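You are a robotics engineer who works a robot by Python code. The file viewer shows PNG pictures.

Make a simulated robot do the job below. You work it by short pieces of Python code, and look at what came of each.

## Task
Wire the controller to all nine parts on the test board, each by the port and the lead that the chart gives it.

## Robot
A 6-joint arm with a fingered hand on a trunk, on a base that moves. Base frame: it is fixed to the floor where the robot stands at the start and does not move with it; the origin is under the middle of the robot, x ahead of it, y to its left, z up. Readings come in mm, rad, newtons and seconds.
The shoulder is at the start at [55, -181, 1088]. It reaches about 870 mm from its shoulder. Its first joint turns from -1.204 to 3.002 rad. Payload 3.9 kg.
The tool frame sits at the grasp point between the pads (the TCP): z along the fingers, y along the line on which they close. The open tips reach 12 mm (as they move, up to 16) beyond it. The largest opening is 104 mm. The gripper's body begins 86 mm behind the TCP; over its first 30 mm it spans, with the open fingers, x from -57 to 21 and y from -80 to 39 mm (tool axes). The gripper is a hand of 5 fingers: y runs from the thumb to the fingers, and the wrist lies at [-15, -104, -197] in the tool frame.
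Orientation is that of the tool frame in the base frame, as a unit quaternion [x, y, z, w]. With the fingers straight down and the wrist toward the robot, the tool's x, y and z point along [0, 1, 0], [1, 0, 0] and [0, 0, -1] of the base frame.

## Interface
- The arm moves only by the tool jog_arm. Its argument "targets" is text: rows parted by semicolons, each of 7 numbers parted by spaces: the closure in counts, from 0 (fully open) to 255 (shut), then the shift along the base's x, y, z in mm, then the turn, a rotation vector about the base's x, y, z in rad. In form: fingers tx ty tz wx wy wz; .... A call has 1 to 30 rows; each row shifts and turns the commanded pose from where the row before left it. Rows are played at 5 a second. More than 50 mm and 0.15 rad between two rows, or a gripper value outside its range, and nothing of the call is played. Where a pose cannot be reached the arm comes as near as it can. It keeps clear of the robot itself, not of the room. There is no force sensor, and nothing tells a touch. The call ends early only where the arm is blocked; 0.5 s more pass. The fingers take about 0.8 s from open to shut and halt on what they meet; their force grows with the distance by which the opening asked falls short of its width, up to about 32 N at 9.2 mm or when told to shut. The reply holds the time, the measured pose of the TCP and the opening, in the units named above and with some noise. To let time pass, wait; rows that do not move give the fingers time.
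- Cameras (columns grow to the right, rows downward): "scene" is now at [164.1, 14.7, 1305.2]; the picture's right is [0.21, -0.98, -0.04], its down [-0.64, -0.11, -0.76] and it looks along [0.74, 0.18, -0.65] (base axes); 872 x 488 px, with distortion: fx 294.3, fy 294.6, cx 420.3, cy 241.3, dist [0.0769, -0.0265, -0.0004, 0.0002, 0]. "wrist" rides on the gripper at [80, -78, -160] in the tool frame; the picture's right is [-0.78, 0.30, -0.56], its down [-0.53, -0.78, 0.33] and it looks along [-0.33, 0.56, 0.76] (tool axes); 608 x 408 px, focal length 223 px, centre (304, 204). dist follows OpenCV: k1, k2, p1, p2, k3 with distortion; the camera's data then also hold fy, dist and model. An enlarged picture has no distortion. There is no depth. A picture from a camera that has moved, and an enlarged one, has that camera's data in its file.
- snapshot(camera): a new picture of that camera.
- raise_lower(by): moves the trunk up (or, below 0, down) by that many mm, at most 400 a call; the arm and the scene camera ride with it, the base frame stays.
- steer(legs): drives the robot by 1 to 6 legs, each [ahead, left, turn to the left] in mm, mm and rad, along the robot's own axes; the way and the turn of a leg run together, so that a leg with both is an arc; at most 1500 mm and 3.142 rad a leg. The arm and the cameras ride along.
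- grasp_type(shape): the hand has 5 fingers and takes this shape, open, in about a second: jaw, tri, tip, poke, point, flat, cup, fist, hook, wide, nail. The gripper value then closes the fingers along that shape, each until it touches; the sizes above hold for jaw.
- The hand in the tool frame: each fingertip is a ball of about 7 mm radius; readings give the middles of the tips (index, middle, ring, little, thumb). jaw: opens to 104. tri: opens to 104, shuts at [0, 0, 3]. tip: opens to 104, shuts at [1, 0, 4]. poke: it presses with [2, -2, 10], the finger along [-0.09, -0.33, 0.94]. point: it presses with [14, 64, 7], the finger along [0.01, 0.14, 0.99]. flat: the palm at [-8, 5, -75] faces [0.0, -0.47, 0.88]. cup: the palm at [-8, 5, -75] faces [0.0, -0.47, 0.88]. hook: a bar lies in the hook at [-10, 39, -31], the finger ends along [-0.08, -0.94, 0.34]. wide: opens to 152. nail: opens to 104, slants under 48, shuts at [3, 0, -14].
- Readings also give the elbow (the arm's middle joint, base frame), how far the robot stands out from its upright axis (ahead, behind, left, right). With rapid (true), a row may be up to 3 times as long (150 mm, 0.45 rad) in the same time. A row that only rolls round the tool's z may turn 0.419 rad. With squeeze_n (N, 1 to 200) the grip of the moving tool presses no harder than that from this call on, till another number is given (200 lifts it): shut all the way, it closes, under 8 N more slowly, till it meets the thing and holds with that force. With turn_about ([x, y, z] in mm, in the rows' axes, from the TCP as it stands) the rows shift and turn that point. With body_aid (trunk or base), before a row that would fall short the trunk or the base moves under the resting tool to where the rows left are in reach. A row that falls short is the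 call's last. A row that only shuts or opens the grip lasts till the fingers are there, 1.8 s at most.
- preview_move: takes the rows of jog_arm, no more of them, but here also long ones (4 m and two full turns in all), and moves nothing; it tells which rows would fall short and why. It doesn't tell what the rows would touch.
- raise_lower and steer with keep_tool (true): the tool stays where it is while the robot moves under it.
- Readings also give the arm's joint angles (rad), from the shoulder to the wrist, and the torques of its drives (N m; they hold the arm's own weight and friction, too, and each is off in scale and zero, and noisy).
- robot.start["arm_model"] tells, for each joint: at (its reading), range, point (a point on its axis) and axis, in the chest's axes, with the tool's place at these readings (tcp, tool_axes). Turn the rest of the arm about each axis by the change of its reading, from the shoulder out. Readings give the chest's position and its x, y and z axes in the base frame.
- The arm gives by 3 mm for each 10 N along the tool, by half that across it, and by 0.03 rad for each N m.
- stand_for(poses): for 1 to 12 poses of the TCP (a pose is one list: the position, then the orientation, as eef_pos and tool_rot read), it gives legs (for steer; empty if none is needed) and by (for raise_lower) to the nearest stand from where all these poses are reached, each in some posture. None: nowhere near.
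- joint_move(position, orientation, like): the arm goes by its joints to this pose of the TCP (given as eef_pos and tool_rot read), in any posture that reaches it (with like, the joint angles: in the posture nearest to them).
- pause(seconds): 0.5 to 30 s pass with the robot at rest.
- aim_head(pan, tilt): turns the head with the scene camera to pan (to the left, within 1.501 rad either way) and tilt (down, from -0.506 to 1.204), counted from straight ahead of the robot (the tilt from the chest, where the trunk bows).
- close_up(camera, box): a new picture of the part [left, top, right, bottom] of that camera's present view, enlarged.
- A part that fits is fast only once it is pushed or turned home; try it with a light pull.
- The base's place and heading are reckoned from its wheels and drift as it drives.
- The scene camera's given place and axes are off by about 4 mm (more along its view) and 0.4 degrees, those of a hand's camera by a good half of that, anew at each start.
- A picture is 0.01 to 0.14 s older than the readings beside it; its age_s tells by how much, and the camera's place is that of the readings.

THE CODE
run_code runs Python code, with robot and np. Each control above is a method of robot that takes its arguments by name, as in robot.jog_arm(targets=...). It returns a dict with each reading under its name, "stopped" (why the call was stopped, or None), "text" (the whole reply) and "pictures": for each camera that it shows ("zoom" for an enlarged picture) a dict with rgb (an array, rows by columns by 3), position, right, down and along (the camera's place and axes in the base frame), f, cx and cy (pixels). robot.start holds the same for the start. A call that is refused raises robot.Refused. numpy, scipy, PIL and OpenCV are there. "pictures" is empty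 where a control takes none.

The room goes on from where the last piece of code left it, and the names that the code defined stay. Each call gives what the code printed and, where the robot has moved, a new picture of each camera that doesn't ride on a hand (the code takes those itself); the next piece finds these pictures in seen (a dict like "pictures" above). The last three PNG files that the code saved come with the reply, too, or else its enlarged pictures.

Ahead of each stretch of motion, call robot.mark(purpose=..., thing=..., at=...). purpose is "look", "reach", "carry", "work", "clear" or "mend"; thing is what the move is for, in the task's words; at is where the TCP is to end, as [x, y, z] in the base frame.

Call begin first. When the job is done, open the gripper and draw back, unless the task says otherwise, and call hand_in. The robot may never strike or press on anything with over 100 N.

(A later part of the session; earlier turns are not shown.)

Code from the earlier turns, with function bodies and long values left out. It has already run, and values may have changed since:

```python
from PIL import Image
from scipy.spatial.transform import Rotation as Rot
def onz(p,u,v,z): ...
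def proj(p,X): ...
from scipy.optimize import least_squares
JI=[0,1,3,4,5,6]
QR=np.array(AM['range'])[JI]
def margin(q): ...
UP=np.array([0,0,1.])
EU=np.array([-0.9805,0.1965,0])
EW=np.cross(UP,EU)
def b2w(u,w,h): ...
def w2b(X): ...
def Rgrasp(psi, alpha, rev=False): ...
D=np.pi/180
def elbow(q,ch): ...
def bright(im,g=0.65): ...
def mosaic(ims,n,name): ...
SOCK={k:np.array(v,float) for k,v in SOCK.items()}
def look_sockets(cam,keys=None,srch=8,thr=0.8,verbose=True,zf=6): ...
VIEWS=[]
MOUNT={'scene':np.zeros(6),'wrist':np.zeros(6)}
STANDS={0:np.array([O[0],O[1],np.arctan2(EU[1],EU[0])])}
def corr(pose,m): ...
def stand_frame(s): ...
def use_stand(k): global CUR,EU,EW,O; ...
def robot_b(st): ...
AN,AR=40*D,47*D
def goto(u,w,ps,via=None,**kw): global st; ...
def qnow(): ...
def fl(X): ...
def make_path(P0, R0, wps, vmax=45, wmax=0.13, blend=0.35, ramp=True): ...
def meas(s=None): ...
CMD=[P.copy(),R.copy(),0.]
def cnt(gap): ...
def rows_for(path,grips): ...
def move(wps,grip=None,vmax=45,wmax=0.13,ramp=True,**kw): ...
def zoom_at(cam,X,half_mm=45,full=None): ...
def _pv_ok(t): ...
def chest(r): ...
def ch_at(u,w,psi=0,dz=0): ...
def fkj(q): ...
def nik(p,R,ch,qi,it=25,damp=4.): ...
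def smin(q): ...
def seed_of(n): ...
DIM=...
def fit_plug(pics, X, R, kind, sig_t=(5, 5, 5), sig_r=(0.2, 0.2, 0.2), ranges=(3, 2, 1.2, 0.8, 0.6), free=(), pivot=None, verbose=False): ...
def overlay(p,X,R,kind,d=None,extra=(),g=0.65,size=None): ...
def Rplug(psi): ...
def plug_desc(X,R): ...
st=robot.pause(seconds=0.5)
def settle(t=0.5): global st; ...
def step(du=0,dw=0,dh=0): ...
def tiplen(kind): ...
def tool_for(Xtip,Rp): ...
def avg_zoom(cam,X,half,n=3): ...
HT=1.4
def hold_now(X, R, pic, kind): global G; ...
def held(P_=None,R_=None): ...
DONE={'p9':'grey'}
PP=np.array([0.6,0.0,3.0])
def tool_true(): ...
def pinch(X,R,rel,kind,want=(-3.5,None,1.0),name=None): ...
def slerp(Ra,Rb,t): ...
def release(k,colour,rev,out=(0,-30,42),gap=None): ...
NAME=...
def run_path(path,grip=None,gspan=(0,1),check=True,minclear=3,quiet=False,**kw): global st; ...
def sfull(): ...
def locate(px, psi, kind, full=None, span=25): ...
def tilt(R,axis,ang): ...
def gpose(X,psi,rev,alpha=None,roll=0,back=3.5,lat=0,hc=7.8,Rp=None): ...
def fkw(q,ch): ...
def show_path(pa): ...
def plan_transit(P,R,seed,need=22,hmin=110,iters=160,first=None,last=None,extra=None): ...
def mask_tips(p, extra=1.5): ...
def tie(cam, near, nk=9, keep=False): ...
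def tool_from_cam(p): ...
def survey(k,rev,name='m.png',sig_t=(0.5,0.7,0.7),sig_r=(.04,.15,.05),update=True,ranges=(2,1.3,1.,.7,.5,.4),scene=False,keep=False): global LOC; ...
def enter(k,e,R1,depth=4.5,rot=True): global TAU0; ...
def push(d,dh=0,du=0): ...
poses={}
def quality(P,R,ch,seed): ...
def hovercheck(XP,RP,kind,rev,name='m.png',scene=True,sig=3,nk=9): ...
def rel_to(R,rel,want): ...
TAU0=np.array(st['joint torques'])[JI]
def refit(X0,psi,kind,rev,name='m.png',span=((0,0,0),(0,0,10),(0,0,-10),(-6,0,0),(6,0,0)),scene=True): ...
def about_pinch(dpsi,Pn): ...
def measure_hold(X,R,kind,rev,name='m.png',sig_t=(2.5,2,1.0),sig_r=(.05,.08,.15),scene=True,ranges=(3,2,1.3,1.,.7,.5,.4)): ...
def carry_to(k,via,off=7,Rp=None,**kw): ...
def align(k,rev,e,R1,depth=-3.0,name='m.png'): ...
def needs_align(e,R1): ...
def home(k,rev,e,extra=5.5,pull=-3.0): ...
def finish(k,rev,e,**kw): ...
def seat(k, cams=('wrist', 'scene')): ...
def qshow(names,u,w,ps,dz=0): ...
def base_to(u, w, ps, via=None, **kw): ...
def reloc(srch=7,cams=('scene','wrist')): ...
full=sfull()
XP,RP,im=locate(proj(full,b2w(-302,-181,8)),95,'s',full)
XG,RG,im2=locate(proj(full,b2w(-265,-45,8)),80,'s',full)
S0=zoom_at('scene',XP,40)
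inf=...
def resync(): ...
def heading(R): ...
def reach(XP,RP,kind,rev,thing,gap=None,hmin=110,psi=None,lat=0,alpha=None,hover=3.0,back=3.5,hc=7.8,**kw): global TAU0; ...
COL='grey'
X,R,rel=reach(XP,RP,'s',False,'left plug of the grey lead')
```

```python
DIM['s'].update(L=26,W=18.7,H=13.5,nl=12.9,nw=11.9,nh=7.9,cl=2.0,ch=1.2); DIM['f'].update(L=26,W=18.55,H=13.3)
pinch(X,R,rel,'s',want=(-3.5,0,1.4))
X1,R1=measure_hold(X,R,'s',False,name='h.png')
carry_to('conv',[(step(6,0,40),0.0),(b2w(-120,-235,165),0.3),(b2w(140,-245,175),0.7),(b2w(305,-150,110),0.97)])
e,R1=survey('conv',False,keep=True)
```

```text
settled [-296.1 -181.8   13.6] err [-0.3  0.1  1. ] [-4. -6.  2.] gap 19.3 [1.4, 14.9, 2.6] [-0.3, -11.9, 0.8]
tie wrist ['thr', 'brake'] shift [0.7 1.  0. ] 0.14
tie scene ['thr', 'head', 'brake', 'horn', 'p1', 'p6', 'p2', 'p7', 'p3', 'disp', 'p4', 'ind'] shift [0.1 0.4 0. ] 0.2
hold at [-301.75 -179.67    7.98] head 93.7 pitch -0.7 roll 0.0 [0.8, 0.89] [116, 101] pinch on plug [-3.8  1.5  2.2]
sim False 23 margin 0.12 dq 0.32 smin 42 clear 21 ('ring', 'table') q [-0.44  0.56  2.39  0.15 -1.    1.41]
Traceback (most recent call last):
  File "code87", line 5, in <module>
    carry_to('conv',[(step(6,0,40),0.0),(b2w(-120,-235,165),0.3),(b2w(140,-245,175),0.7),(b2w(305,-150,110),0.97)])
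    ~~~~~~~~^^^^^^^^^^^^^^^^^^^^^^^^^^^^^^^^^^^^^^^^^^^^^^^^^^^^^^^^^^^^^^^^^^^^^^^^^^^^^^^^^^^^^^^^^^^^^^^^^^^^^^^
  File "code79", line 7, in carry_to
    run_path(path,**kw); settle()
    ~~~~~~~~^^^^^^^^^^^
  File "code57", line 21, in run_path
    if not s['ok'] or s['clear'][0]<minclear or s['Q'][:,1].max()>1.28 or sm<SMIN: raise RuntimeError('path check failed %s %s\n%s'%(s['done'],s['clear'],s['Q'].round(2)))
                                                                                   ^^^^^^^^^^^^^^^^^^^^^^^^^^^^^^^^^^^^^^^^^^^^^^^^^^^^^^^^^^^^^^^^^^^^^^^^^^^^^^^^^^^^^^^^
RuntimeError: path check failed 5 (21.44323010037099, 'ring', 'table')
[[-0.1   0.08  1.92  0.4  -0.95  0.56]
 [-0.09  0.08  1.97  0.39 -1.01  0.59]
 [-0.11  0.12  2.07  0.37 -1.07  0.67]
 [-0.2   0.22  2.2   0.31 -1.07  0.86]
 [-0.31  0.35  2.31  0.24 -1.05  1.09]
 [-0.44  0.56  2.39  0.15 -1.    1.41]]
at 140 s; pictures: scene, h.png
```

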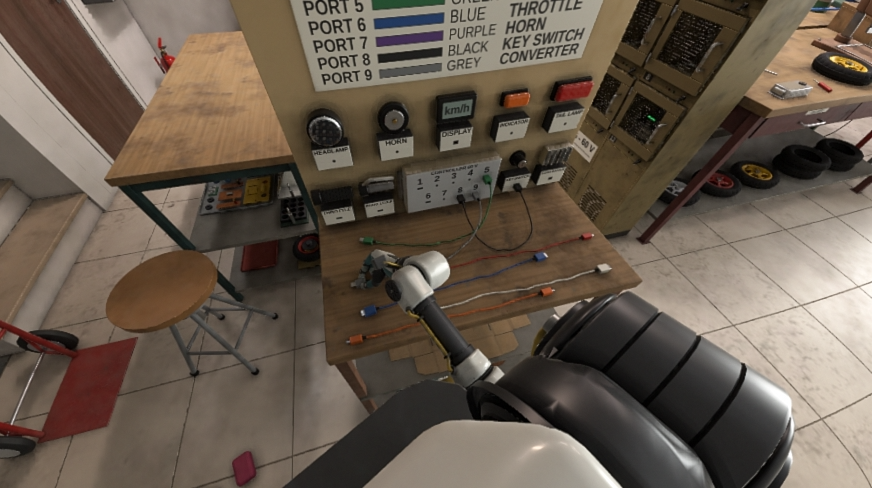

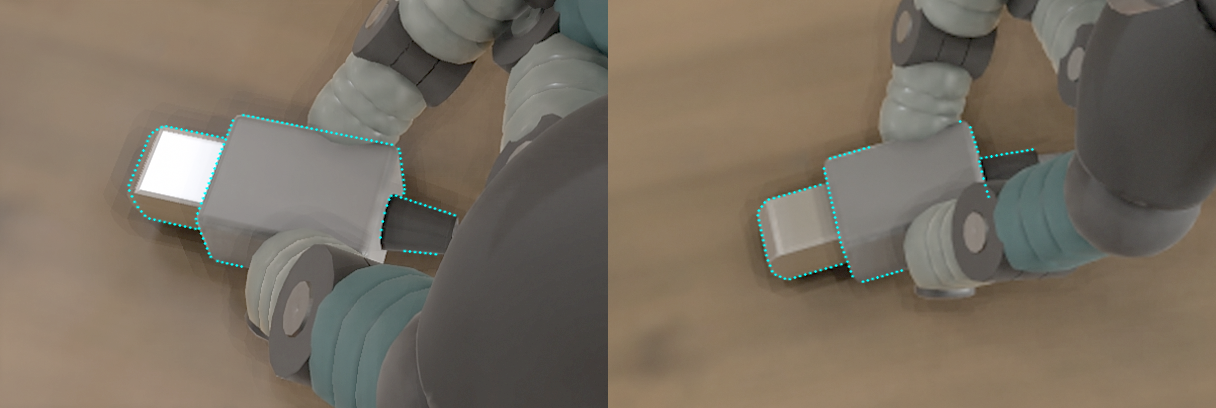

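```python
def carry(k,rev,anchor=None,lift=(0,0,35),hmin=120,extra=None,off=7,maxlen=385,iters=220,go=True,first=None,need=22):
    Pt,Rt=tool_for(b2w(*SOCK[k])-EW*off,Rplug(0))
    def ex(pa):
        B=np.array([w2b(p) for p,_ in pa]); c=0
        if anchor is not None: c+=0.1*np.maximum(np.linalg.norm(B-np.array(anchor),axis=1)-max(maxlen,np.linalg.norm(B[0]-anchor)+3),0).sum()
        return c+(extra(B) if extra else 0)
    pa=plan_transit(Pt-EW*30,Rt,'Ri' if rev else 'Ni',hmin=hmin,first=first or [(step(*lift),CMD[1])],last=[(Pt-EW*7,Rt)],extra=ex,iters=iters,need=need)
    pa+=[(Pt-EW*2.5,Rt),(Pt,Rt)]
    print(np.array([w2b(p) for p,_ in pa[::2]]).round().T)
    if go:
        robot.mark(purpose='carry',thing='%s plug to %s'%(COL,NAME[k]),at=fl(Pt)); run_path(pa); settle()
    return pa
ex=lambda B:0.05*(np.maximum(B[:,1]+135,0)*((B[:,0]>-20)&(B[:,0]<230))).sum()
pa=carry('conv',False,anchor=(72,-37,73),hmin=150,extra=ex,go=False); show_path(pa)
```

```text
transit rows 26 penalty 3.37 [ -91.1 -174.3  215.5    1.7  216.6 -126.6  145.7    1.7]
ok True n 26 dq 0.24 margin 0.14 (22.421146447297225, 'ring', 'table') smin 35 j2max 1.12
[[-296. -273. -240. -208. -175. -143. -103.  -45.   32.  120.  205.  277.  326.]
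 [-182. -181. -180. -179. -177. -176. -173. -166. -155. -142. -123.  -89.  -49.]
 [  31.   67.   93.  120.  146.  173.  193.  198.  187.  168.  143.  103.   67.]
 [-252. -241. -226. -213. -198. -181. -155. -114.  -59.    5.   77.  169.  246.]
 [-259. -263. -266. -264. -256. -244. -229. -213. -197. -181. -162. -130.  -91.]
 [ 205.  241.  268.  295.  324.  352.  373.  374.  355.  320.  285.  260.  241.]]
Traceback (most recent call last):
  File "code88", line 15, in <module>
    pa=carry('conv',False,anchor=(72,-37,73),hmin=150,extra=ex,go=False); show_path(pa)
  File "code88", line 8, in carry
    pa=plan_transit(Pt-EW*30,Rt,'Ri' if rev else 'Ni',hmin=hmin,first=first or [(step(*lift),CMD[1])],last=[(Pt-EW*7,Rt)],extra=ex,iters=iters,need=need)
  File "code62", line 43, in plan_transit
    if best[1]>3: show_path(best[2]); raise RuntimeError('no good transit')
                                      ^^^^^^^^^^^^^^^^^^^^^^^^^^^^^^^^^^^^^
RuntimeError: no good transit
at 140 s; pictures: none, as the robot has not moved
```

```python
ex=lambda B:0.05*(np.maximum(B[:,1]+115,0)*((B[:,0]>-20)&(B[:,0]<200))).sum()
pa=carry('conv',False,anchor=(72,-37,73),hmin=140,extra=ex)
e,R1=survey('conv',False,keep=True)
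```

```text
transit rows 27 penalty 2.17 [  -3.5 -242.8  184.1    1.5  215.8  -54.6  145.8    1.4]
[[-296. -267. -226. -186. -145. -104.  -63.  -18.   36.   99.  167.  236.  309.  326.  326.]
 [-182. -188. -196. -205. -213. -222. -230. -227. -201. -155.  -97.  -60.  -57.  -34.  -27.]
 [  31.   61.   80.   99.  118.  137.  156.  169.  173.  166.  154.  129.   80.   67.   67.]]
sim True 29 margin 0.11 dq 0.19 smin 35 clear 22 ('ring', 'table') q [ 0.06  0.93  0.96  0.06 -0.76  2.27]
Traceback (most recent call last):
  File "code89", line 3, in <module>
    pa=carry('conv',False,anchor=(72,-37,73),hmin=140,extra=ex)
  File "code88", line 12, in carry
    robot.mark(purpose='carry',thing='%s plug to %s'%(COL,NAME[k]),at=fl(Pt)); run_path(pa); settle()
                                                                               ~~~~~~~~^^^^
  File "code57", line 23, in run_path
    if not _pv_ok(pv): raise RuntimeError('preview: '+pv)
                       ^^^^^^^^^^^^^^^^^^^^^^^^^^^^^^^^^^
RuntimeError: preview: would fall short: row 5, 6, 7, 8, 9, 10, 11, 12, 13, 14, 26, 27, 28 (row 5: the arm would meet the robot's body; short by 23.0 mm and 0.14 rad; another posture of the arm reaches the last pose; with body_aid the robot looks for a place from which the rows are in reach)
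fingertips at the last pose, as now bent (base frame): [[525.0, 248.0, 946.0], [552.0, 290.0, 985.0], [557.0, 306.0, 979.0], [561.0, 319.0, 976.0], [551.0, 244.0, 945.0]]
at 140 s; pictures: scene
```

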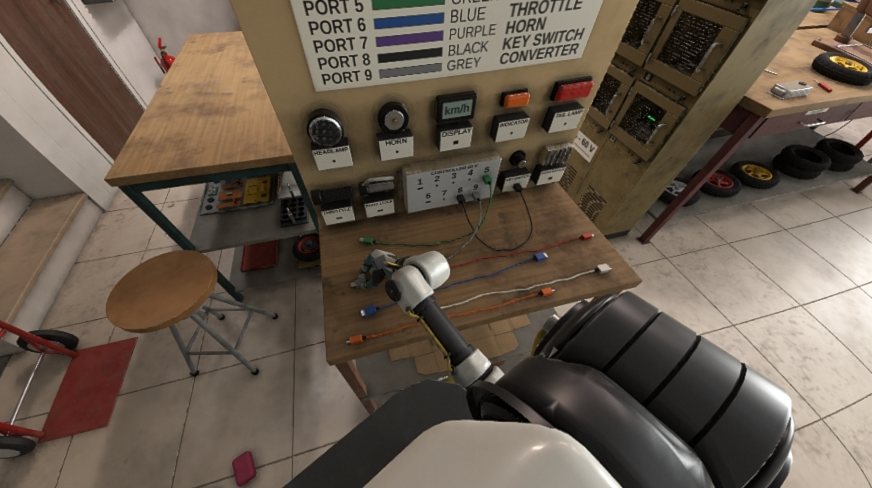

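```python
def pv_rows(path): 
    t=robot.preview_move(targets='; '.join(rows_for(path[:30],[CMD[2]]*len(path[:30]))[0]))['text']; return t
ch=chest(st); q=qnow()
Pt,Rt=tool_for(b2w(*SOCK['conv'])-EW*7,Rplug(0))
# single-row probes in joint space
for J1,J4 in [(-0.3,2.2),(-0.1,2.2),(0.1,2.0),(0.3,1.7),(-0.1,1.9),(-0.5,2.1)]:
    out=[]
    for J2 in (0.1,0.0,-0.1,-0.2,-0.3):
        qq=np.array([J1,J2,J4,0.3,-1.0,0.6]); qs=[q+(qq-q)*t for t in np.linspace(0.2,1,5)]
        out.append((J2,_pv_ok(pv_rows([fkw(x,ch) for x in qs])),fkj(qq)[2][2].round().tolist()))
    print(J1,J4,out)
```

```text
-0.3 2.2 [(0.1, True, [-29.0, -212.0, -322.0]), (0.0, True, [-30.0, -179.0, -323.0]), (-0.1, False, [-29.0, -146.0, -322.0]), (-0.2, False, [-28.0, -113.0, -317.0]), (-0.3, False, [-26.0, -81.0, -310.0])]
-0.1 2.2 [(0.1, True, [36.0, -212.0, -329.0]), (0.0, True, [36.0, -179.0, -331.0]), (-0.1, False, [36.0, -146.0, -329.0]), (-0.2, False, [37.0, -113.0, -324.0]), (-0.3, False, [38.0, -81.0, -316.0])]
0.1 2.0 [(0.1, True, [102.0, -212.0, -323.0]), (0.0, True, [102.0, -179.0, -325.0]), (-0.1, False, [102.0, -146.0, -323.0]), (-0.2, False, [101.0, -113.0, -318.0]), (-0.3, False, [101.0, -81.0, -310.0])]
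0.3 1.7 [(0.1, True, [165.0, -212.0, -304.0]), (0.0, True, [166.0, -179.0, -306.0]), (-0.1, True, [165.0, -146.0, -304.0]), (-0.2, False, [164.0, -113.0, -300.0]), (-0.3, False, [161.0, -81.0, -292.0])]
-0.1 1.9 [(0.1, True, [36.0, -212.0, -329.0]), (0.0, True, [36.0, -179.0, -331.0]), (-0.1, False, [36.0, -146.0, -329.0]), (-0.2, False, [37.0, -113.0, -324.0]), (-0.3, False, [38.0, -81.0, -316.0])]
-0.5 2.1 [(0.1, True, [-92.0, -212.0, -302.0]), (0.0, True, [-93.0, -178.0, -303.0]), (-0.1, False, [-92.0, -145.0, -302.0]), (-0.2, False, [-90.0, -113.0, -298.0]), (-0.3, False, [-86.0, -81.0, -291.0])]
at 140 s; pictures: scene
```

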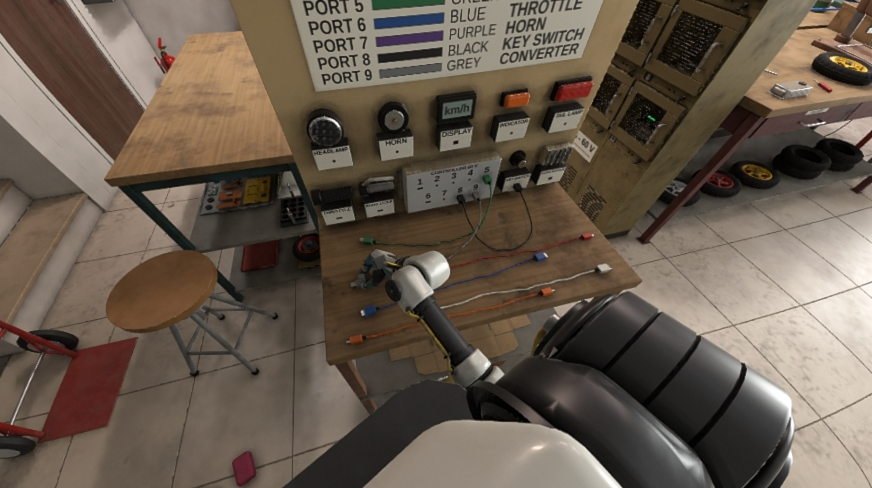

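```python
def j2min(j1): return np.interp(j1,[0.1,0.3,0.5,0.7,0.9],[-0.01,-0.11,-0.21,-0.33,-0.45])
def margin(q): return min(np.minimum(q-QR[:,0],QR[:,1]-q).min(),q[1]-j2min(q[0])+0.06)
ex=lambda B:0.05*(np.maximum(B[:,1]+105,0)*((B[:,0]>-20)&(B[:,0]<200))).sum()
pa=carry('conv',False,anchor=(72,-37,73),hmin=135,extra=ex,go=False,iters=400); show_path(pa); print(pv_rows(pa))
```

```text
transit rows 23 penalty 0.93 [ -50.9 -148.1  162.4    0.6  151.  -112.9  203.1    1.7]
[[-296. -253. -195. -136.  -76.  -17.   44.  105.  170.  238.  309.  326.  326.]
 [-182. -176. -168. -160. -151. -142. -132. -120. -105.  -85.  -63.  -34.  -27.]
 [  31.   67.   95.  123.  147.  167.  182.  191.  177.  136.   81.   67.   67.]]
ok True n 25 dq 0.22 margin 0.14 (22.523589498101707, 'ring', 'table') smin 35 j2max 1.12
[[-296. -253. -195. -136.  -76.  -17.   44.  105.  170.  238.  309.  326.  326.]
 [-182. -176. -168. -160. -151. -142. -132. -120. -105.  -85.  -63.  -34.  -27.]
 [  31.   67.   95.  123.  147.  167.  182.  191.  177.  136.   81.   67.   67.]
 [-252. -228. -194. -156. -118.  -83.  -53.  -20.   37.  121.  221.  247.  247.]
 [-259. -251. -235. -212. -191. -177. -168. -156. -139. -122. -104.  -76.  -69.]
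 [ 205.  246.  278.  310.  334.  347.  347.  336.  316.  287.  250.  240.  240.]]
every row is in reach
fingertips at the last pose, as now bent (base frame): [[525.0, 248.0, 946.0], [552.0, 290.0, 985.0], [557.0, 306.0, 979.0], [561.0, 319.0, 975.0], [551.0, 244.0, 946.0]]
at 140 s; pictures: scene
```

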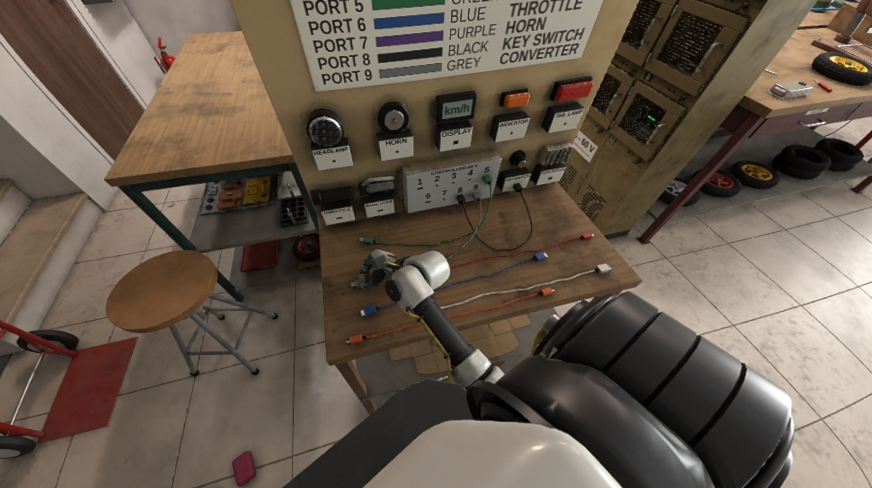

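```python
robot.mark(purpose='carry',thing='grey plug to the converter',at=fl(pa[-1][0])); run_path(pa); settle()
e,R1=survey('conv',False,keep=True,sig_t=(1,1,0.7),sig_r=(.06,.2,.08),ranges=(3,2,1.3,1,.7,.5,.4))
```

```text
sim True 25 margin 0.14 dq 0.22 smin 35 clear 23 ('ring', 'table') q [ 0.06  0.93  0.96  0.06 -0.76  2.27]
t 145.9 q [ 0.04  0.94  0.97  0.06 -0.76  2.29]
settled [326.8 -26.9  67.8] err [0.5 0.2 0.5] [-2. -1.  1.] gap 17.3 [1.6, 13.4, 3.6] [-1.5, -9.7, 0.3]
tie wrist ['conv'] shift [ 0.5 -1.  -0.2] 0.05
slip [-0.6 -1.7 -0. ] [-1.5 -1.6 10. ] [0.74] [129] | at [329.23 -21.6   62.08] head 10.1 pitch 1.5 roll -1.4
NOSE [-3.22 -8.03 -0.43]
at 146 s; pictures: scene, m.png
```

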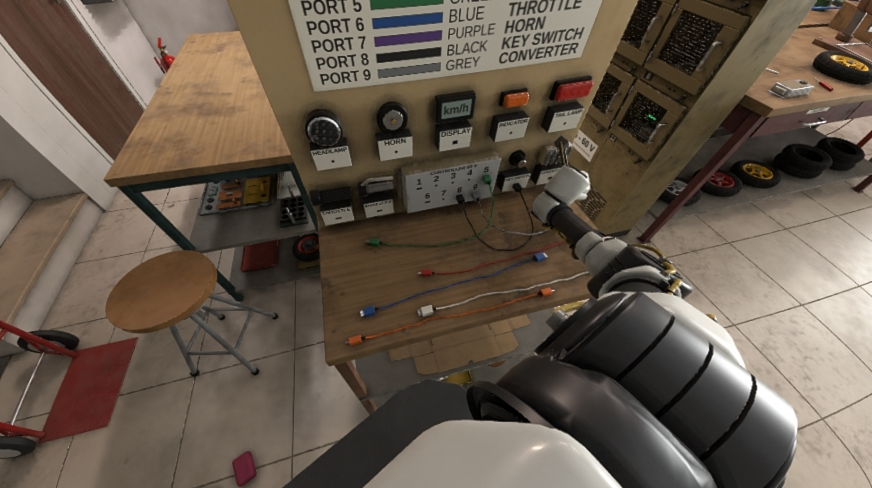

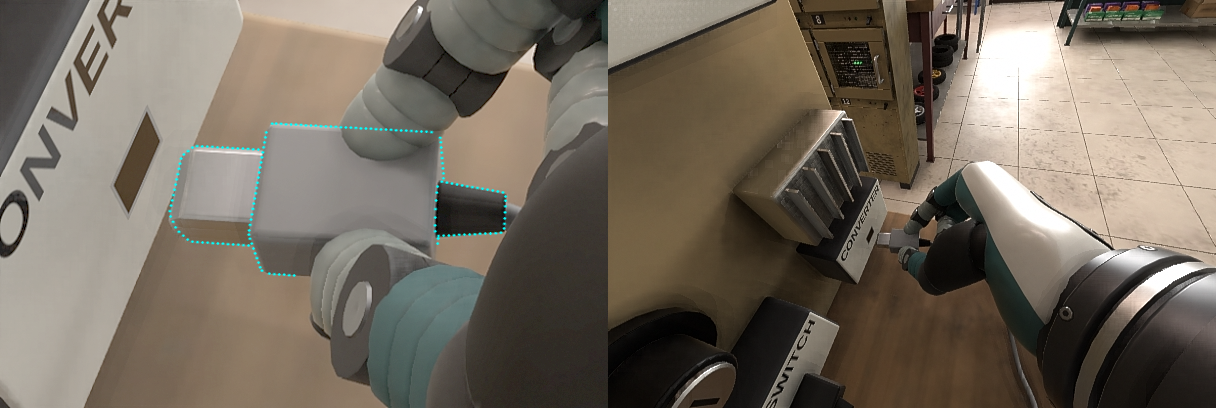

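```python
tw=tie('wrist',b2w(*SOCK['conv']),10); X,R=held(); F=tw(mask_tips(avg_zoom('wrist',X+6*R[:,0],26,3))); P_,R_=tool_from_cam(F); X,R=held(P_,R_)
ray_=(X-F['position'])/np.linalg.norm(X-F['position'])
for d in (-3,0,3,6):
    X1,R1,inf=fit_plug([F],X+ray_*d,R,'s',sig_t=(4,4,4),sig_r=(.15,.15,.15),ranges=(1.3,1,.7,.5,.4,.4))
    print(d,plug_desc(X1,R1),inf['inl'],inf['sd'].round(2),'nose',(w2b(X1+R1[:,0]*tiplen('s'))-SOCK['conv']).round(1),[ (R1.T@(P_+R_@np.array(t)-X1)).round(1) for t in (st['fingertips'][0],st['fingertips'][4])])
tips=[(P_+R_@np.array(t),7) for t in (st['fingertips'][0],st['fingertips'][4])]
S0=zoom_at('scene',b2w(200,-100,50),150)
mosaic([overlay(F,X1,R1,'s',None,tips,g=0.8),bright(S0['rgb'][40:448,132:740])],2,'m.png')
```

```text
tie wrist ['conv'] shift [ 0.5 -1.  -0.2] 0.05
-3 at [329.34 -21.54  61.75] head 10.3 pitch 1.8 roll -1.4 [0.73] [0.15 0.34 0.68 0.04 0.01 0.01] nose [-3.2 -8.  -0.6] [array([-4.2, -9.5,  2.7]), array([-3.8, 14. ,  3.7])]
0 at [329.43 -21.47  61.56] head 10.3 pitch 1.9 roll -1.1 [0.74] [0.15 0.33 0.65 0.04 0.01 0.01] nose [-3.1 -7.9 -0.8] [array([-4.2, -9.4,  2.9]), array([-3.9, 14.1,  3.9])]
3 at [329.49 -21.43  61.44] head 10.3 pitch 1.9 roll -1.0 [0.74] [0.14 0.32 0.64 0.04 0.01 0.01] nose [-3.1 -7.9 -0.9] [array([-4.3, -9.4,  3.1]), array([-3.9, 14.2,  4. ])]
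6 at [329.55 -21.39  61.32] head 10.3 pitch 1.9 roll -0.9 [0.74] [0.14 0.32 0.64 0.04 0.01 0.01] nose [-3.  -7.8 -1. ] [array([-4.3, -9.3,  3.2]), array([-3.9, 14.2,  4.1])]
at 146 s; pictures: m.png
```

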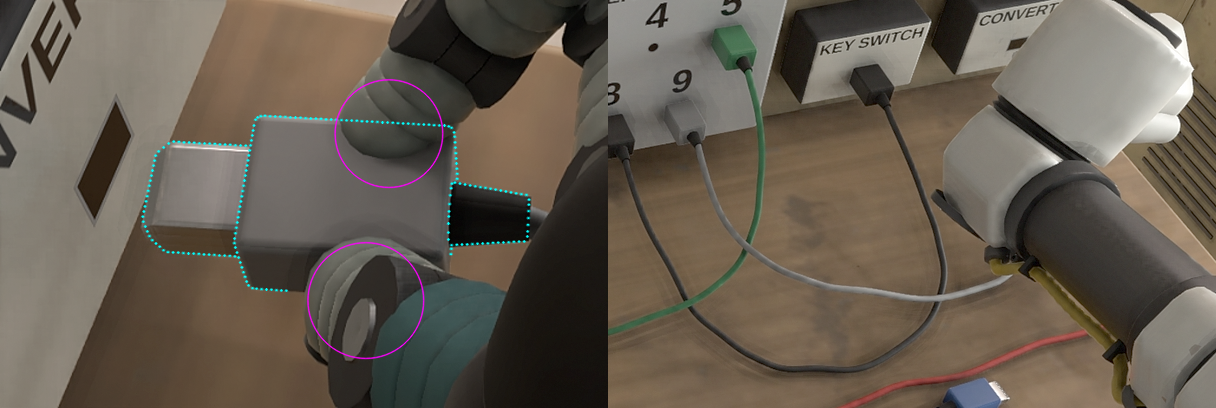

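```python
X1,R1,inf=fit_plug([F],X,R,'s',sig_t=(2,2,2),sig_r=(.15,.15,.15),ranges=(1.3,1,.7,.5,.4,.4)); hold_now(X1,R1,F,'s'); e=w2b(X1+R1[:,0]*tiplen('s'))-SOCK['conv']; print(e)
robot.mark(purpose='work',thing='grey plug into the converter',at=fl(step(3,20,0)))
e,R1=align('conv',False,e,R1)
if not needs_align(e,R1):
    enter('conv',e,R1); e,R1=survey('conv',False,sig_t=(1,0.7,0.7),update=False)
```

```text
[-3.147 -7.949 -0.701]
settled [324.1 -22.3  69.4] err [ 0.2 -0.5  0.3] [2. 1. 4.] gap 16.7 [1.7, 13.1, 3.2] [1.9, -10.3, 0.1]
tie wrist [] shift [0. 0. 0.] None
slip [ 0.2 -1.2  0.8] [ 0.3 -4.8 -0.2] [0.19] [119] | at [329.8  -15.66  64.96] head 0.0 pitch 4.7 roll 0.0
NOSE [ 1.88 -1.76  3.87]
at 149 s; pictures: scene, m.png
```

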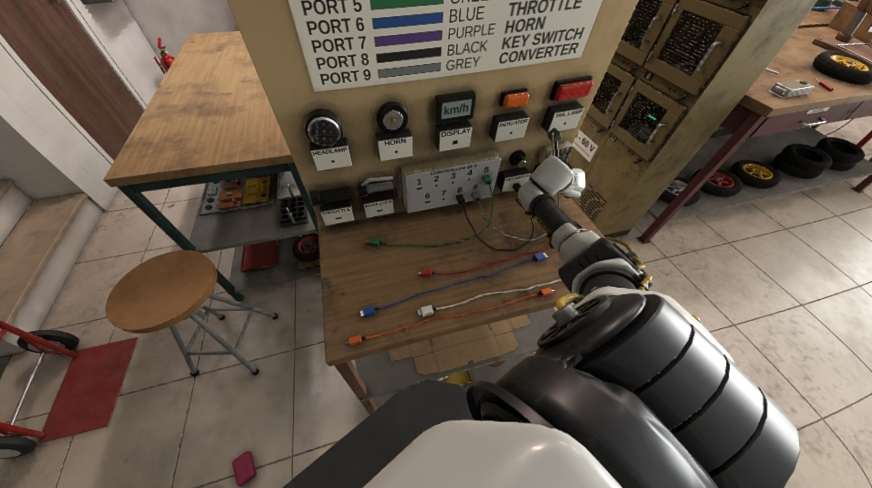

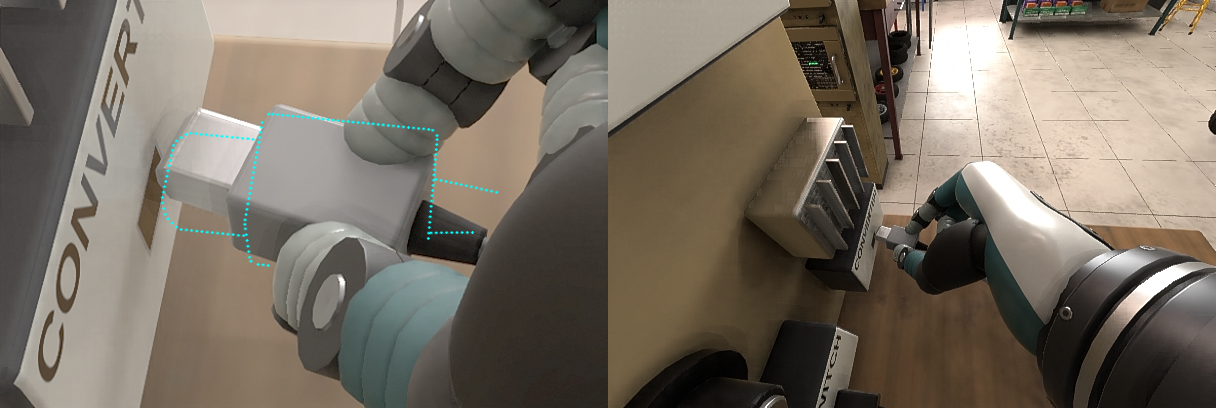

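```python
def refit_hold(k,rev,name='m.png',yaws=(-16,-8,0,8,16),pitches=(-8,0,8,16)):
    c=b2w(*SOCK[k]); tw=tie('wrist',c,10); X,R=held(); F=tw(mask_tips(avg_zoom('wrist',X+(0 if rev else 6)*R[:,0],30,2))); P_,R_=tool_from_cam(F); X,R=held(P_,R_)
    pv=P_+R_@PP; best=None
    for y in yaws:
        for p in pitches:
            Rd=Rot.from_rotvec(R[:,2]*y*D-R[:,1]*p*D).as_matrix()
            X1,R1,inf=fit_plug([F],pv+Rd@(X-pv),Rd@R,G['kind'],sig_t=(1.5,1.5,1.2),sig_r=(.12,.15,.15),ranges=(2.5,1.5,1,.6,.4))
            if best is None or inf['inl'][0]>best[0]: best=(inf['inl'][0],X1,R1,y,p)
    s,X1,R1,y,p=best; e=w2b(X1+R1[:,0]*tiplen(G['kind']))-SOCK[k]; hold_now(X1,R1,F,G['kind'])
    print('refit',s,(y,p),plug_desc(X1,R1),'NOSE',e.round(2),'tips',[ (R1.T@(P_+R_@np.array(t)-X1)).round(1) for t in (st['fingertips'][0],st['fingertips'][4])])
    tips=[(P_+R_@np.array(t),7) for t in (st['fingertips'][0],st['fingertips'][4])]
    if name: Image.fromarray(overlay(F,X1,R1,G['kind'],None,tips,g=0.7)).resize((912,612),Image.LANCZOS).save(name)
    return e,R1
e,R1=refit_hold('conv',False); print(st['joint torques'])
```

```text
tie wrist [] shift [0. 0. 0.] None
refit 0.79 (0, 16) at [329.17 -14.23  65.04] head -14.0 pitch 2.0 roll 7.3 NOSE [ 7.52 -1.03  2.77] tips [array([-3.6, -9.3,  3.7]), array([-6.2, 14.1,  3.6])]
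[9.72, 16.05, -0.12, 4.38, -1.29, 0.17, -0.01]
at 149 s; pictures: m.png
```

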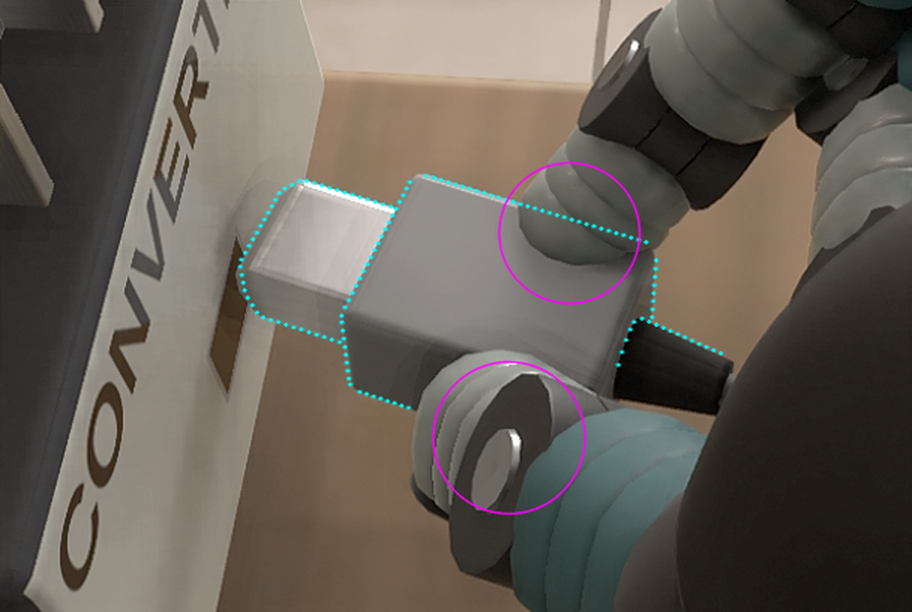

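```python
Xd=b2w(326,-62,HT+7.2); Rt=Rgrasp(0,AN); Pt=Xd-Rt@G['X']
robot.mark(purpose='mend',thing='grey plug, to grip it anew',at=fl(Pt))
move([(step(0,-22,-2),slerp(CMD[1],Rt,0.3)),(Pt+UP*14,Rt),(Pt,Rt)],vmax=16,minclear=1)
gc=cnt(18.7)
run_path([(CMD[0],CMD[1])]*3,grip=[gc+10,gc-12,cnt(30)],check=False,quiet=True); settle()
X,R,rel=refit(Xd,0,'s',False)
```

```text
sim True 8 margin 0.56 dq 0.11 smin 59 clear 4 ('ring', 'table') q [-0.12  0.91  0.99 -0.02 -0.67  2.43]
t 151.3 q [-0.13  0.91  1.   -0.03 -0.66  2.45]
settled [323.1 -71.1  14.1] err [ 0.6 -1.6  1.8] [-8.  1. -0.] gap 31.2 [0.2, 23.0, 3.8] [0.4, -22.7, 3.6]
tie wrist ['conv'] shift [0.4 0.4 0.6] 0.03
tie scene ['brake', 'horn', 'p1', 'p6', 'p2', 'p7', 'p3', 'disp', 'p4', 'ind', 'tail', 'conv'] shift [0.1 0.2 0. ] 0.16
at [328.4  -59.41   8.62] head -11.9 pitch -0.0 roll 0.0 [0.16] tips [[-5.6, -18.2, 1.6], [-14.9, 26.6, 2.0]] pinch [-10.5   4.3   2.5]
at 154 s; pictures: scene, m.png
```

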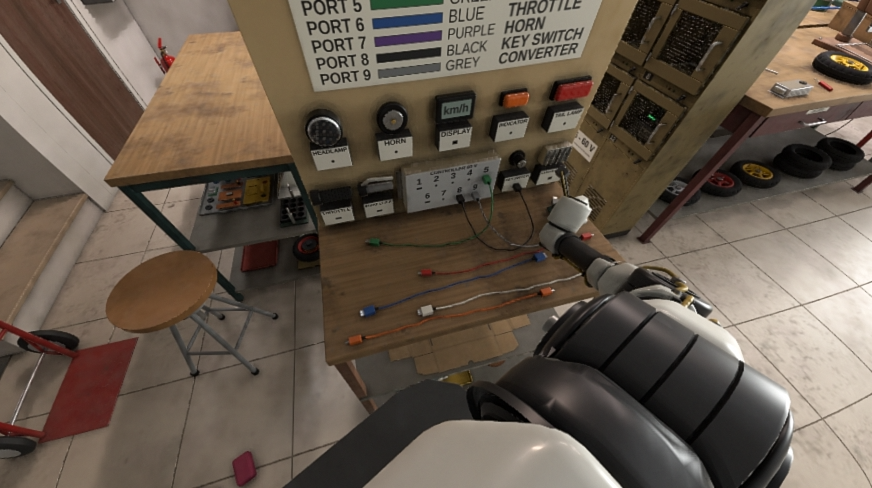

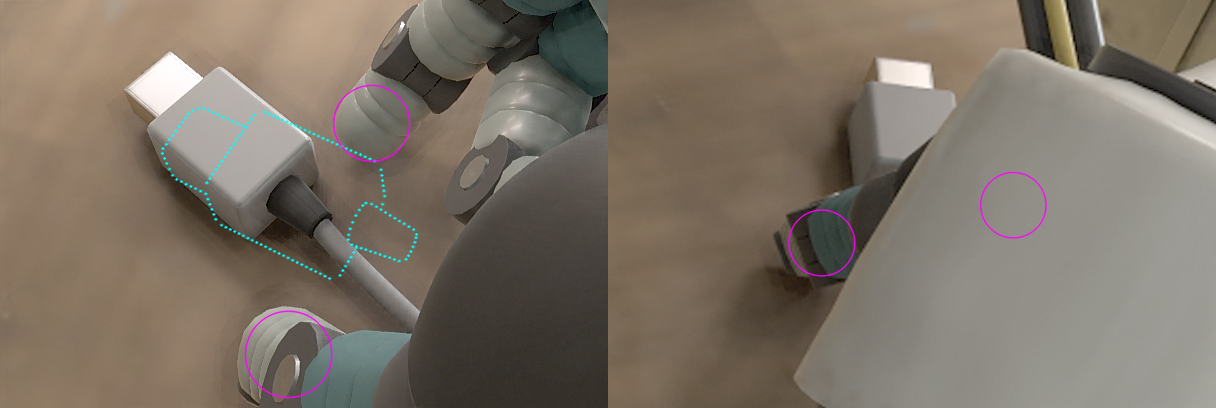

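```python
F=zoom_at('wrist',Xd,36); X0=onz(F,232,150,879+HT+8); print(w2b(X0))
X,R,rel=refit(np.r_[X0[:2],879+HT+6.75],-28,'s',False,name=None)
Pg,Rg=gpose(X,heading(R),False,back=3.5,hc=7.6,Rp=R)
P_,R_=tool_true(); print('true-cmd',w2b(P_)-w2b(CMD[0]))
move([(Pg+UP*2,Rg)],vmax=8,wmax=0.11,grip=cnt(36),gspan=(0,0.3),minclear=1); settle()
X,R,rel=refit(X,heading(R)/D,'s',False,span=((0,0,0),(0,0,8),(0,0,-8)))
```

```text
[332.783 -45.718   9.4  ]
tie wrist ['conv'] shift [0.4 0.4 0.6] 0.03
tie scene ['brake', 'horn', 'p1', 'p6', 'p2', 'p7', 'p3', 'disp', 'p4', 'ind', 'tail', 'conv'] shift [0.1 0.2 0. ] 0.16
at [333.86 -45.13   8.18] head -26.4 pitch -0.1 roll 0.1 [0.76, 0.76] tips [[-16.0, -20.4, 2.1], [-36.3, 20.6, 2.4]] pinch [-26.4   0.1   2.9]
true-cmd [-0.81  -2.008  0.199]
sim True 6 margin 0.46 dq 0.13 smin 37 clear 4 ('ring', 'table') q [ 0.41  0.73  0.55 -0.31 -0.93  2.55]
t 155.4 q [ 0.39  0.73  0.56 -0.3  -0.93  2.55]
settled [331.3 -50.6  12.8] err [ 0.1 -0.2 -0.1] [-5. -1.  5.] gap 37.5 [0.3, 24.7, 3.0] [1.1, -25.4, 2.6]
tie wrist ['conv'] shift [ 0.7 -1.1 -0. ] 0.04
tie scene ['brake', 'horn', 'p1', 'p6', 'p2', 'p7', 'p3', 'disp', 'p4', 'ind', 'tail'] shift [0.1 0.2 0. ] 0.2
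at [334.06 -45.03   8.17] head -26.5 pitch -0.0 roll 0.0 [0.86] tips [[-3.8, -24.8, 2.2], [-3.7, 25.3, 3.1]] pinch [-3.7 -0.1  2.5]
at 156 s; pictures: scene, m.png
```

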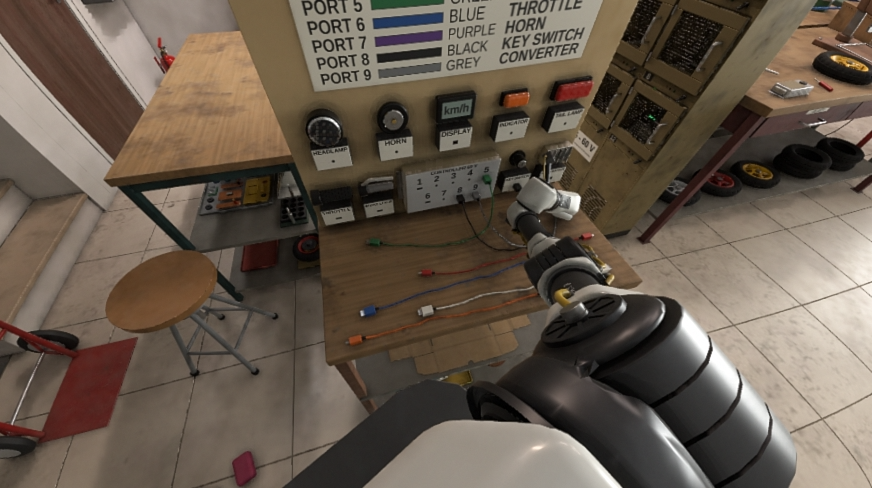

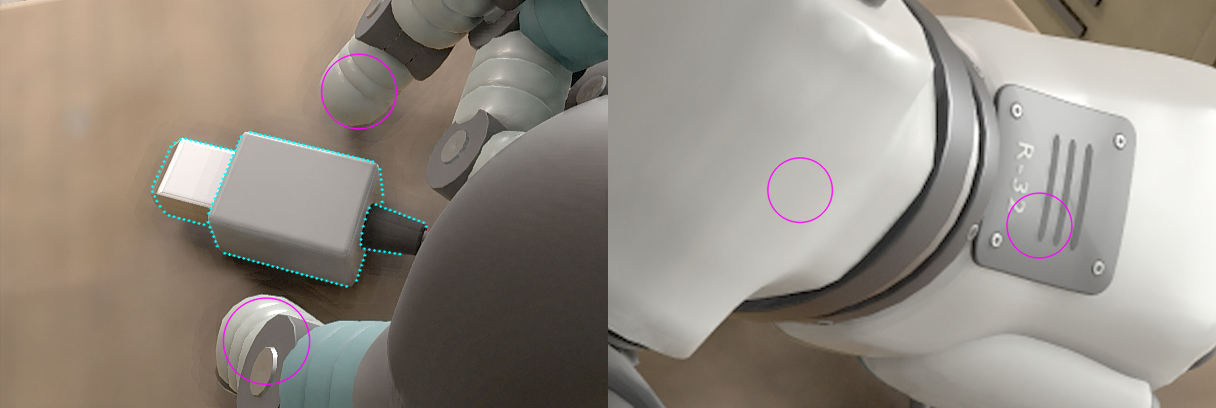

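```python
def pinch(X,R,rel,kind,want=(-3.5,0,0.5),sq=22):
    d=R[:,0]*(want[0]-rel[0])+UP*(want[2]-rel[2])+(0 if want[1] is None else R[:,1]*(want[1]-rel[1]))
    Pn=CMD[0]+d; g=CMD[2]; gc=cnt(DIM[kind]['W'])
    run_path([(Pn,CMD[1])]*5,grip=[g,(g+gc)/2,gc-5,gc+14,255],check=False,quiet=True,squeeze_n=sq); settle()
pinch(X,R,rel,'s',want=(-3.5,0,-0.6))
X1,R1=measure_hold(X,R,'s',False,sig_t=(2.5,2,0.5))
P_,R_=tool_true(); print([(G['R'].T@(np.array(t)-G['X'])).round(1) for t in (st['fingertips'][0],st['fingertips'][4])])
```

```text
settled [332.9 -50.7  11.7] err [ 1.6 -0.6  1.9] [-2.  5.  3.] gap 19.4 [0.8, 14.4, 2.8] [2.6, -13.5, 1.8]
tie wrist ['conv'] shift [-0.6  0.6 -0.1] 0.03
tie scene ['brake', 'horn', 'p1', 'p6', 'p2', 'p7', 'p3', 'disp', 'p4', 'ind', 'tail'] shift [0.1 0.2 0.1] 0.14
hold at [335.64 -45.19   8.22] head -28.9 pitch -4.8 roll -0.1 [0.73] [105] pinch on plug [-3.2  0.1 -0.3]
[array([ -2.5, -14.3,   0. ]), array([-3.3, 13.6,  1.9])]
at 158 s; pictures: scene, m.png
```

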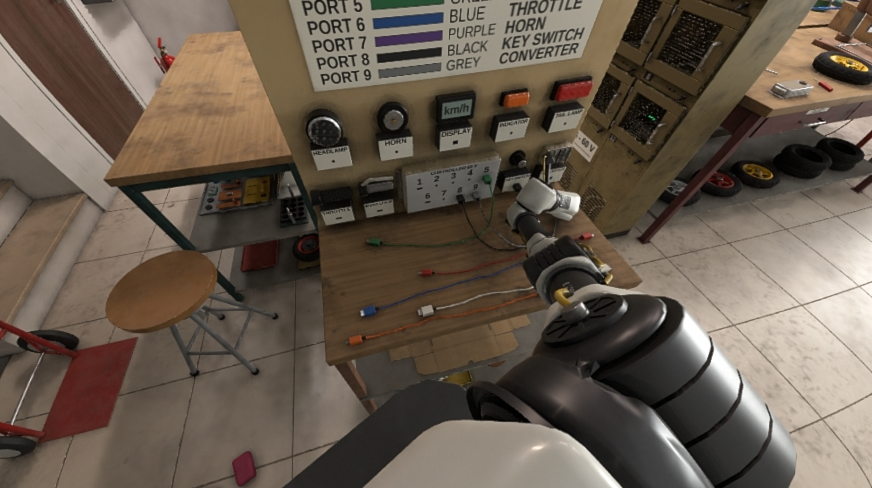

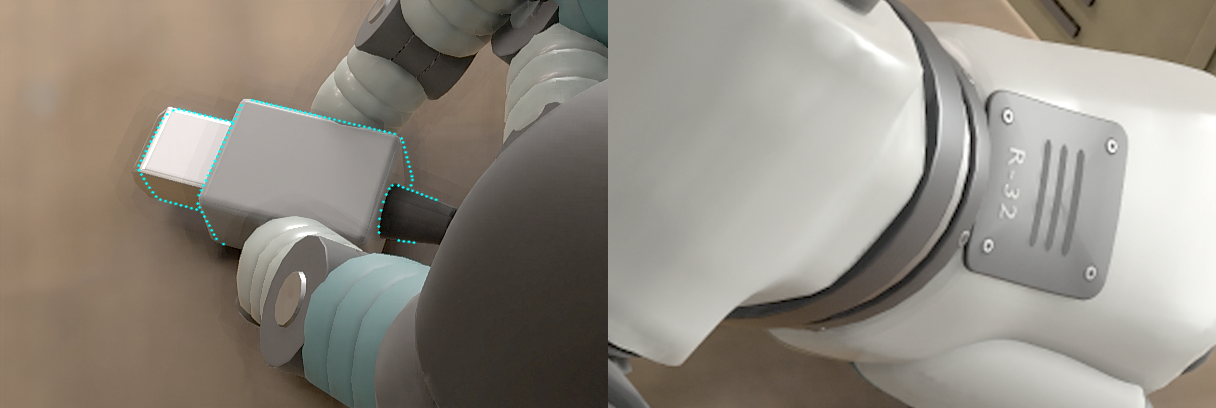

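```python
X1,R1=measure_hold(X,R,'s',False,sig_t=(2.5,2,0.5),sig_r=(.02,.01,.15),scene=False,name=None)
Pt,Rt=tool_for(b2w(*SOCK['conv'])-EW*7,Rplug(0))
robot.mark(purpose='carry',thing='grey plug to the converter',at=fl(Pt))
pa=make_path(CMD[0],CMD[1],[(step(0,-3,22),slerp(CMD[1],Rt,0.15)),(Pt-EW*18,Rt),(Pt-EW*5,Rt)],vmax=25,wmax=0.11,blend=0.45)+[(Pt-EW*1.5,Rt),(Pt,Rt)]
run_path(pa); settle()
e,R1=survey('conv',False,sig_t=(1,1,0.7),sig_r=(.06,.15,.1),ranges=(3,2,1.3,1,.7,.5,.4))
```

```text
tie wrist ['conv'] shift [-0.6  0.6 -0.1] 0.03
hold at [335.92 -44.94   7.96] head -26.8 pitch -0.2 roll 0.1 [0.81] [108] pinch on plug [-3.5  0.4  0.2]
sim True 9 margin 0.44 dq 0.16 smin 36 clear 11 ('ring', 'table') q [ 0.05  0.94  0.96  0.09 -0.72  2.23]
t 160.5 q [ 0.04  0.95  0.96  0.08 -0.72  2.24]
settled [327.6 -28.2  64.4] err [ 0.  -1.3 -0.9] [1. 3. 3.] gap 22.1 [1.2, 14.9, 3.3] [0.2, -14.2, 1.2]
tie wrist ['conv'] shift [-0.1 -0.7 -0.4] 0.04
slip [-0.3  0.1 -0.2] [-0.8  2.4  0. ] [0.78] [119] | at [328.35 -20.79  62.01] head -0.1 pitch -2.6 roll -0.8
NOSE [ 0.47 -6.84 -2.34]
at 161 s; pictures: scene, m.png
```

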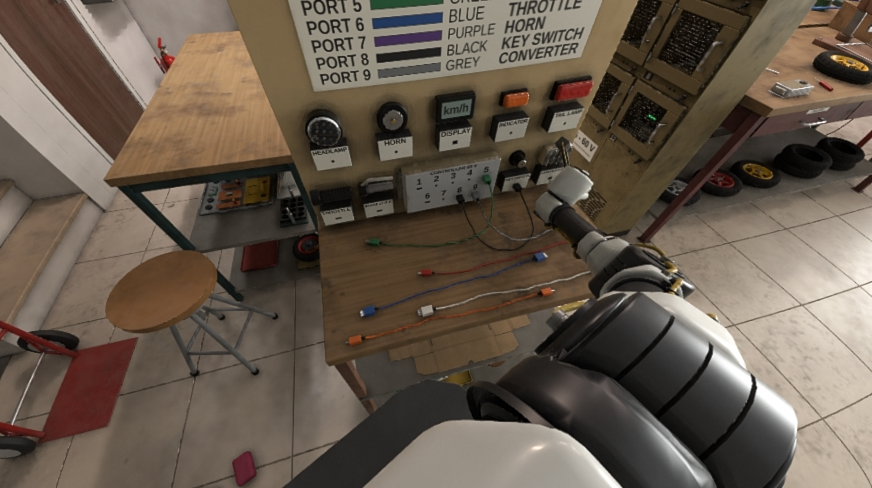

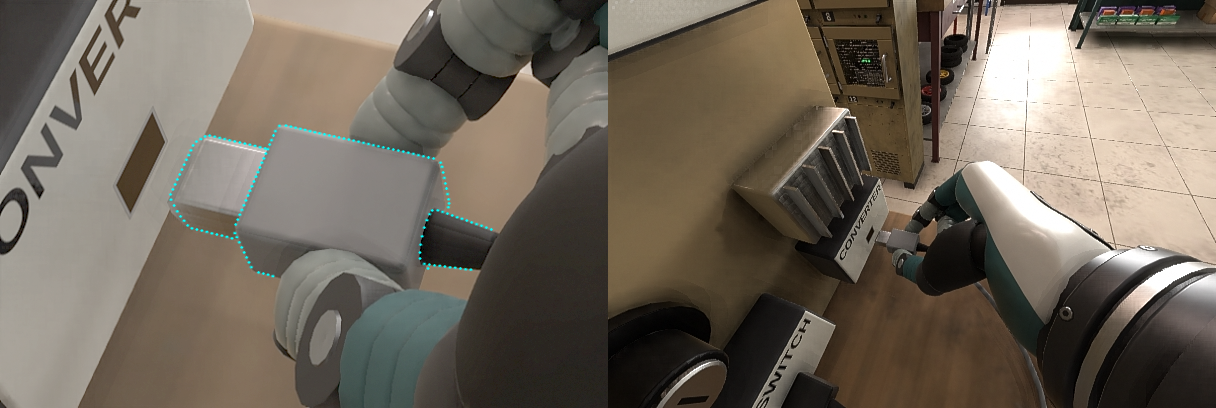

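```python
e=np.array([0.45,-6.85,-1.75]); R1=tilt(R1,EU,1.5*D); print(plug_desc(held()[0],R1))
robot.mark(purpose='work',thing='grey plug into the converter',at=fl(step(0,20,1.5)))
enter('conv',e,R1); e,R1=survey('conv',False,sig_t=(1,0.7,0.7),sig_r=(.04,.05,.06),update=False)
```

```text
at [328.5  -20.05  62.39] head -0.1 pitch -1.1 roll -0.8
settled [327.8 -16.6  66.8] err [ 0.7 -1.   0.3] [-3.  0. -2.] gap 19.5 [-0.5, 15.5, 3.3] [0.9, -12.5, 2.2]
force [-1.8  2.  -0.1]
tie wrist [] shift [0. 0. 0.] None
slip [-0.2 -0.5 -0. ] [-0.8 -1.5  1.3] [0.61] [104] | at [328.13  -9.21  64.49] head 1.2 pitch 0.2 roll -0.9
NOSE [-0.34  4.76  1.4 ]
at 163 s; pictures: scene, m.png
```

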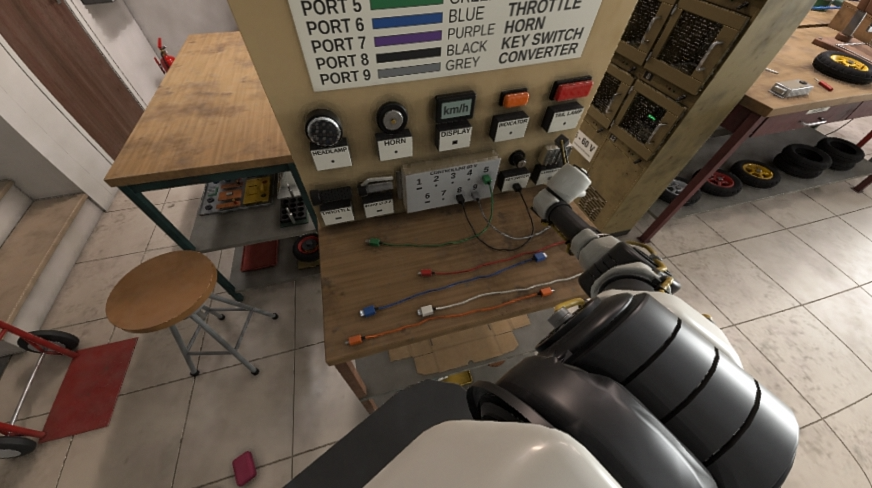

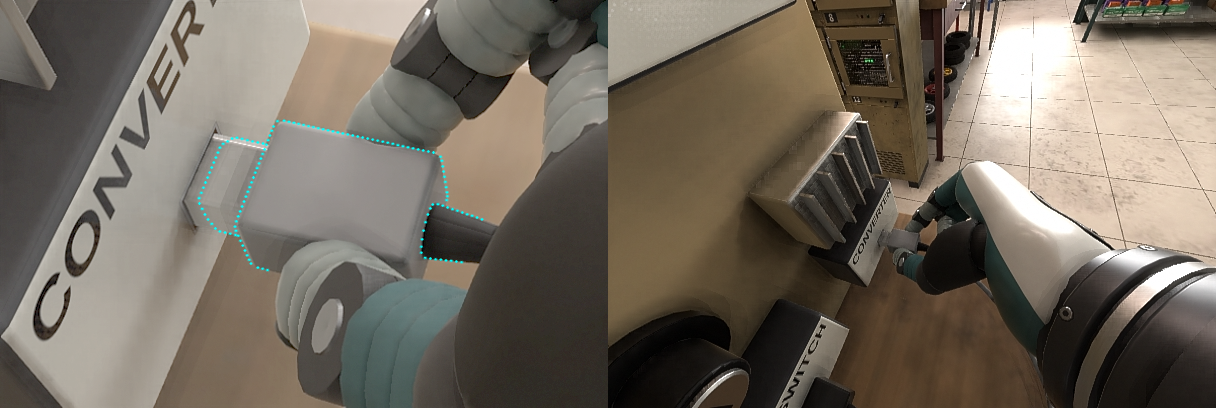

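```python
def home(k,rev,e,extra=5.5,pull=-3.0):
    nl=DIM[G['kind']]['nl']; rg=(3,2,1.3,1,.7,.5,.4); dh=-(0.9 if rev else 1.5); tol=1.6 if rev else 1.0
    kw=dict(sig_t=(2,0.7,0.7),sig_r=(.04,.12 if rev else .06,.06),update=False,ranges=rg)
    F=push(nl-e[1]+extra,dh-0.6*np.clip(e[2],-1,1),-0.5*np.clip(e[0],-1,1))
    for i in range(3):
        e1,R1=survey(k,rev,**kw)
        if e1[1]>nl-tol and F[1]>8: break
        if i==2 or e1[1]<3.5: print('NOT HOME'); return False
        a=R1[:,0]; F=push(np.clip((16-F[1])/1.8,0,4),np.clip(24*a[2],-2.5,2.5),np.clip(20*(a@EU),-1.5,1.5))
    F=push(-(F[1]-pull)/(1.65 if rev else 1.75),-dh)
    e2,_=survey(k,rev,**kw)
    ok=e2[1]>nl-tol-0.3 and e2[1]>e1[1]-1.3 and F[1]<-0.5; print('HOLDS' if ok else 'CHECK'); return ok
def finish(k,rev,e,**kw):
    if home(k,rev,e):
        im0=np.array(Image.open('m.png'))[:,:608]; release(k,COL,rev,**kw); mosaic([im0]+seat(k),2,'m.png'); return True
    return False
finish('conv',False,np.array([0,3.8,0.5]))
```

```text
settled [328.8  -9.1  66.7] err [ 1.7 -8.1  2. ] [ 3.  2. -4.] gap 18.5 [0.3, 15.0, 3.4] [-1.3, -12.8, 1.8]
force [ 0.3 17.  -2.9]
tie wrist [] shift [0. 0. 0.] None
slip [ 1.3 -0.1  0.1] [0.3 3.6 0.8] [0.48] [106] | at [328.62  -2.25  62.53] head 0.7 pitch -5.2 roll 0.4
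NOSE [ 0.41 11.63 -3.01]
settled [328.8  -9.1  66.7] err [ 1.7 -8.1  2. ] [ 3.  2. -4.] gap 18.5 [0.3, 15.0, 3.4] [-1.3, -12.8, 1.8]
force [ 0.1 16.7 -2.4]
tie wrist [] shift [0. 0. 0.] None
slip [ 1.2 -0.1  0.1] [0.3 3.5 0.8] [0.53] [107] | at [328.61  -2.23  62.54] head 0.7 pitch -5.1 roll 0.4
NOSE [ 0.39 11.65 -2.97]
settled [328.8  -9.1  66.6] err [ 1.7 -8.1  1.9] [ 3.  2. -4.] gap 18.5 [0.3, 15.0, 3.4] [-1.3, -12.8, 1.8]
force [-0.8 15.6 -1.6]
tie wrist [] shift [0. 0. 0.] None
slip [ 1.2 -0.1  0.1] [0.6 3.1 0.9] [0.47] [108] | at [328.62  -2.24  62.47] head 0.8 pitch -4.7 roll 0.7
NOSE [ 0.34 11.65 -2.86]
NOT HOME
at 166 s; pictures: scene, m.png
```

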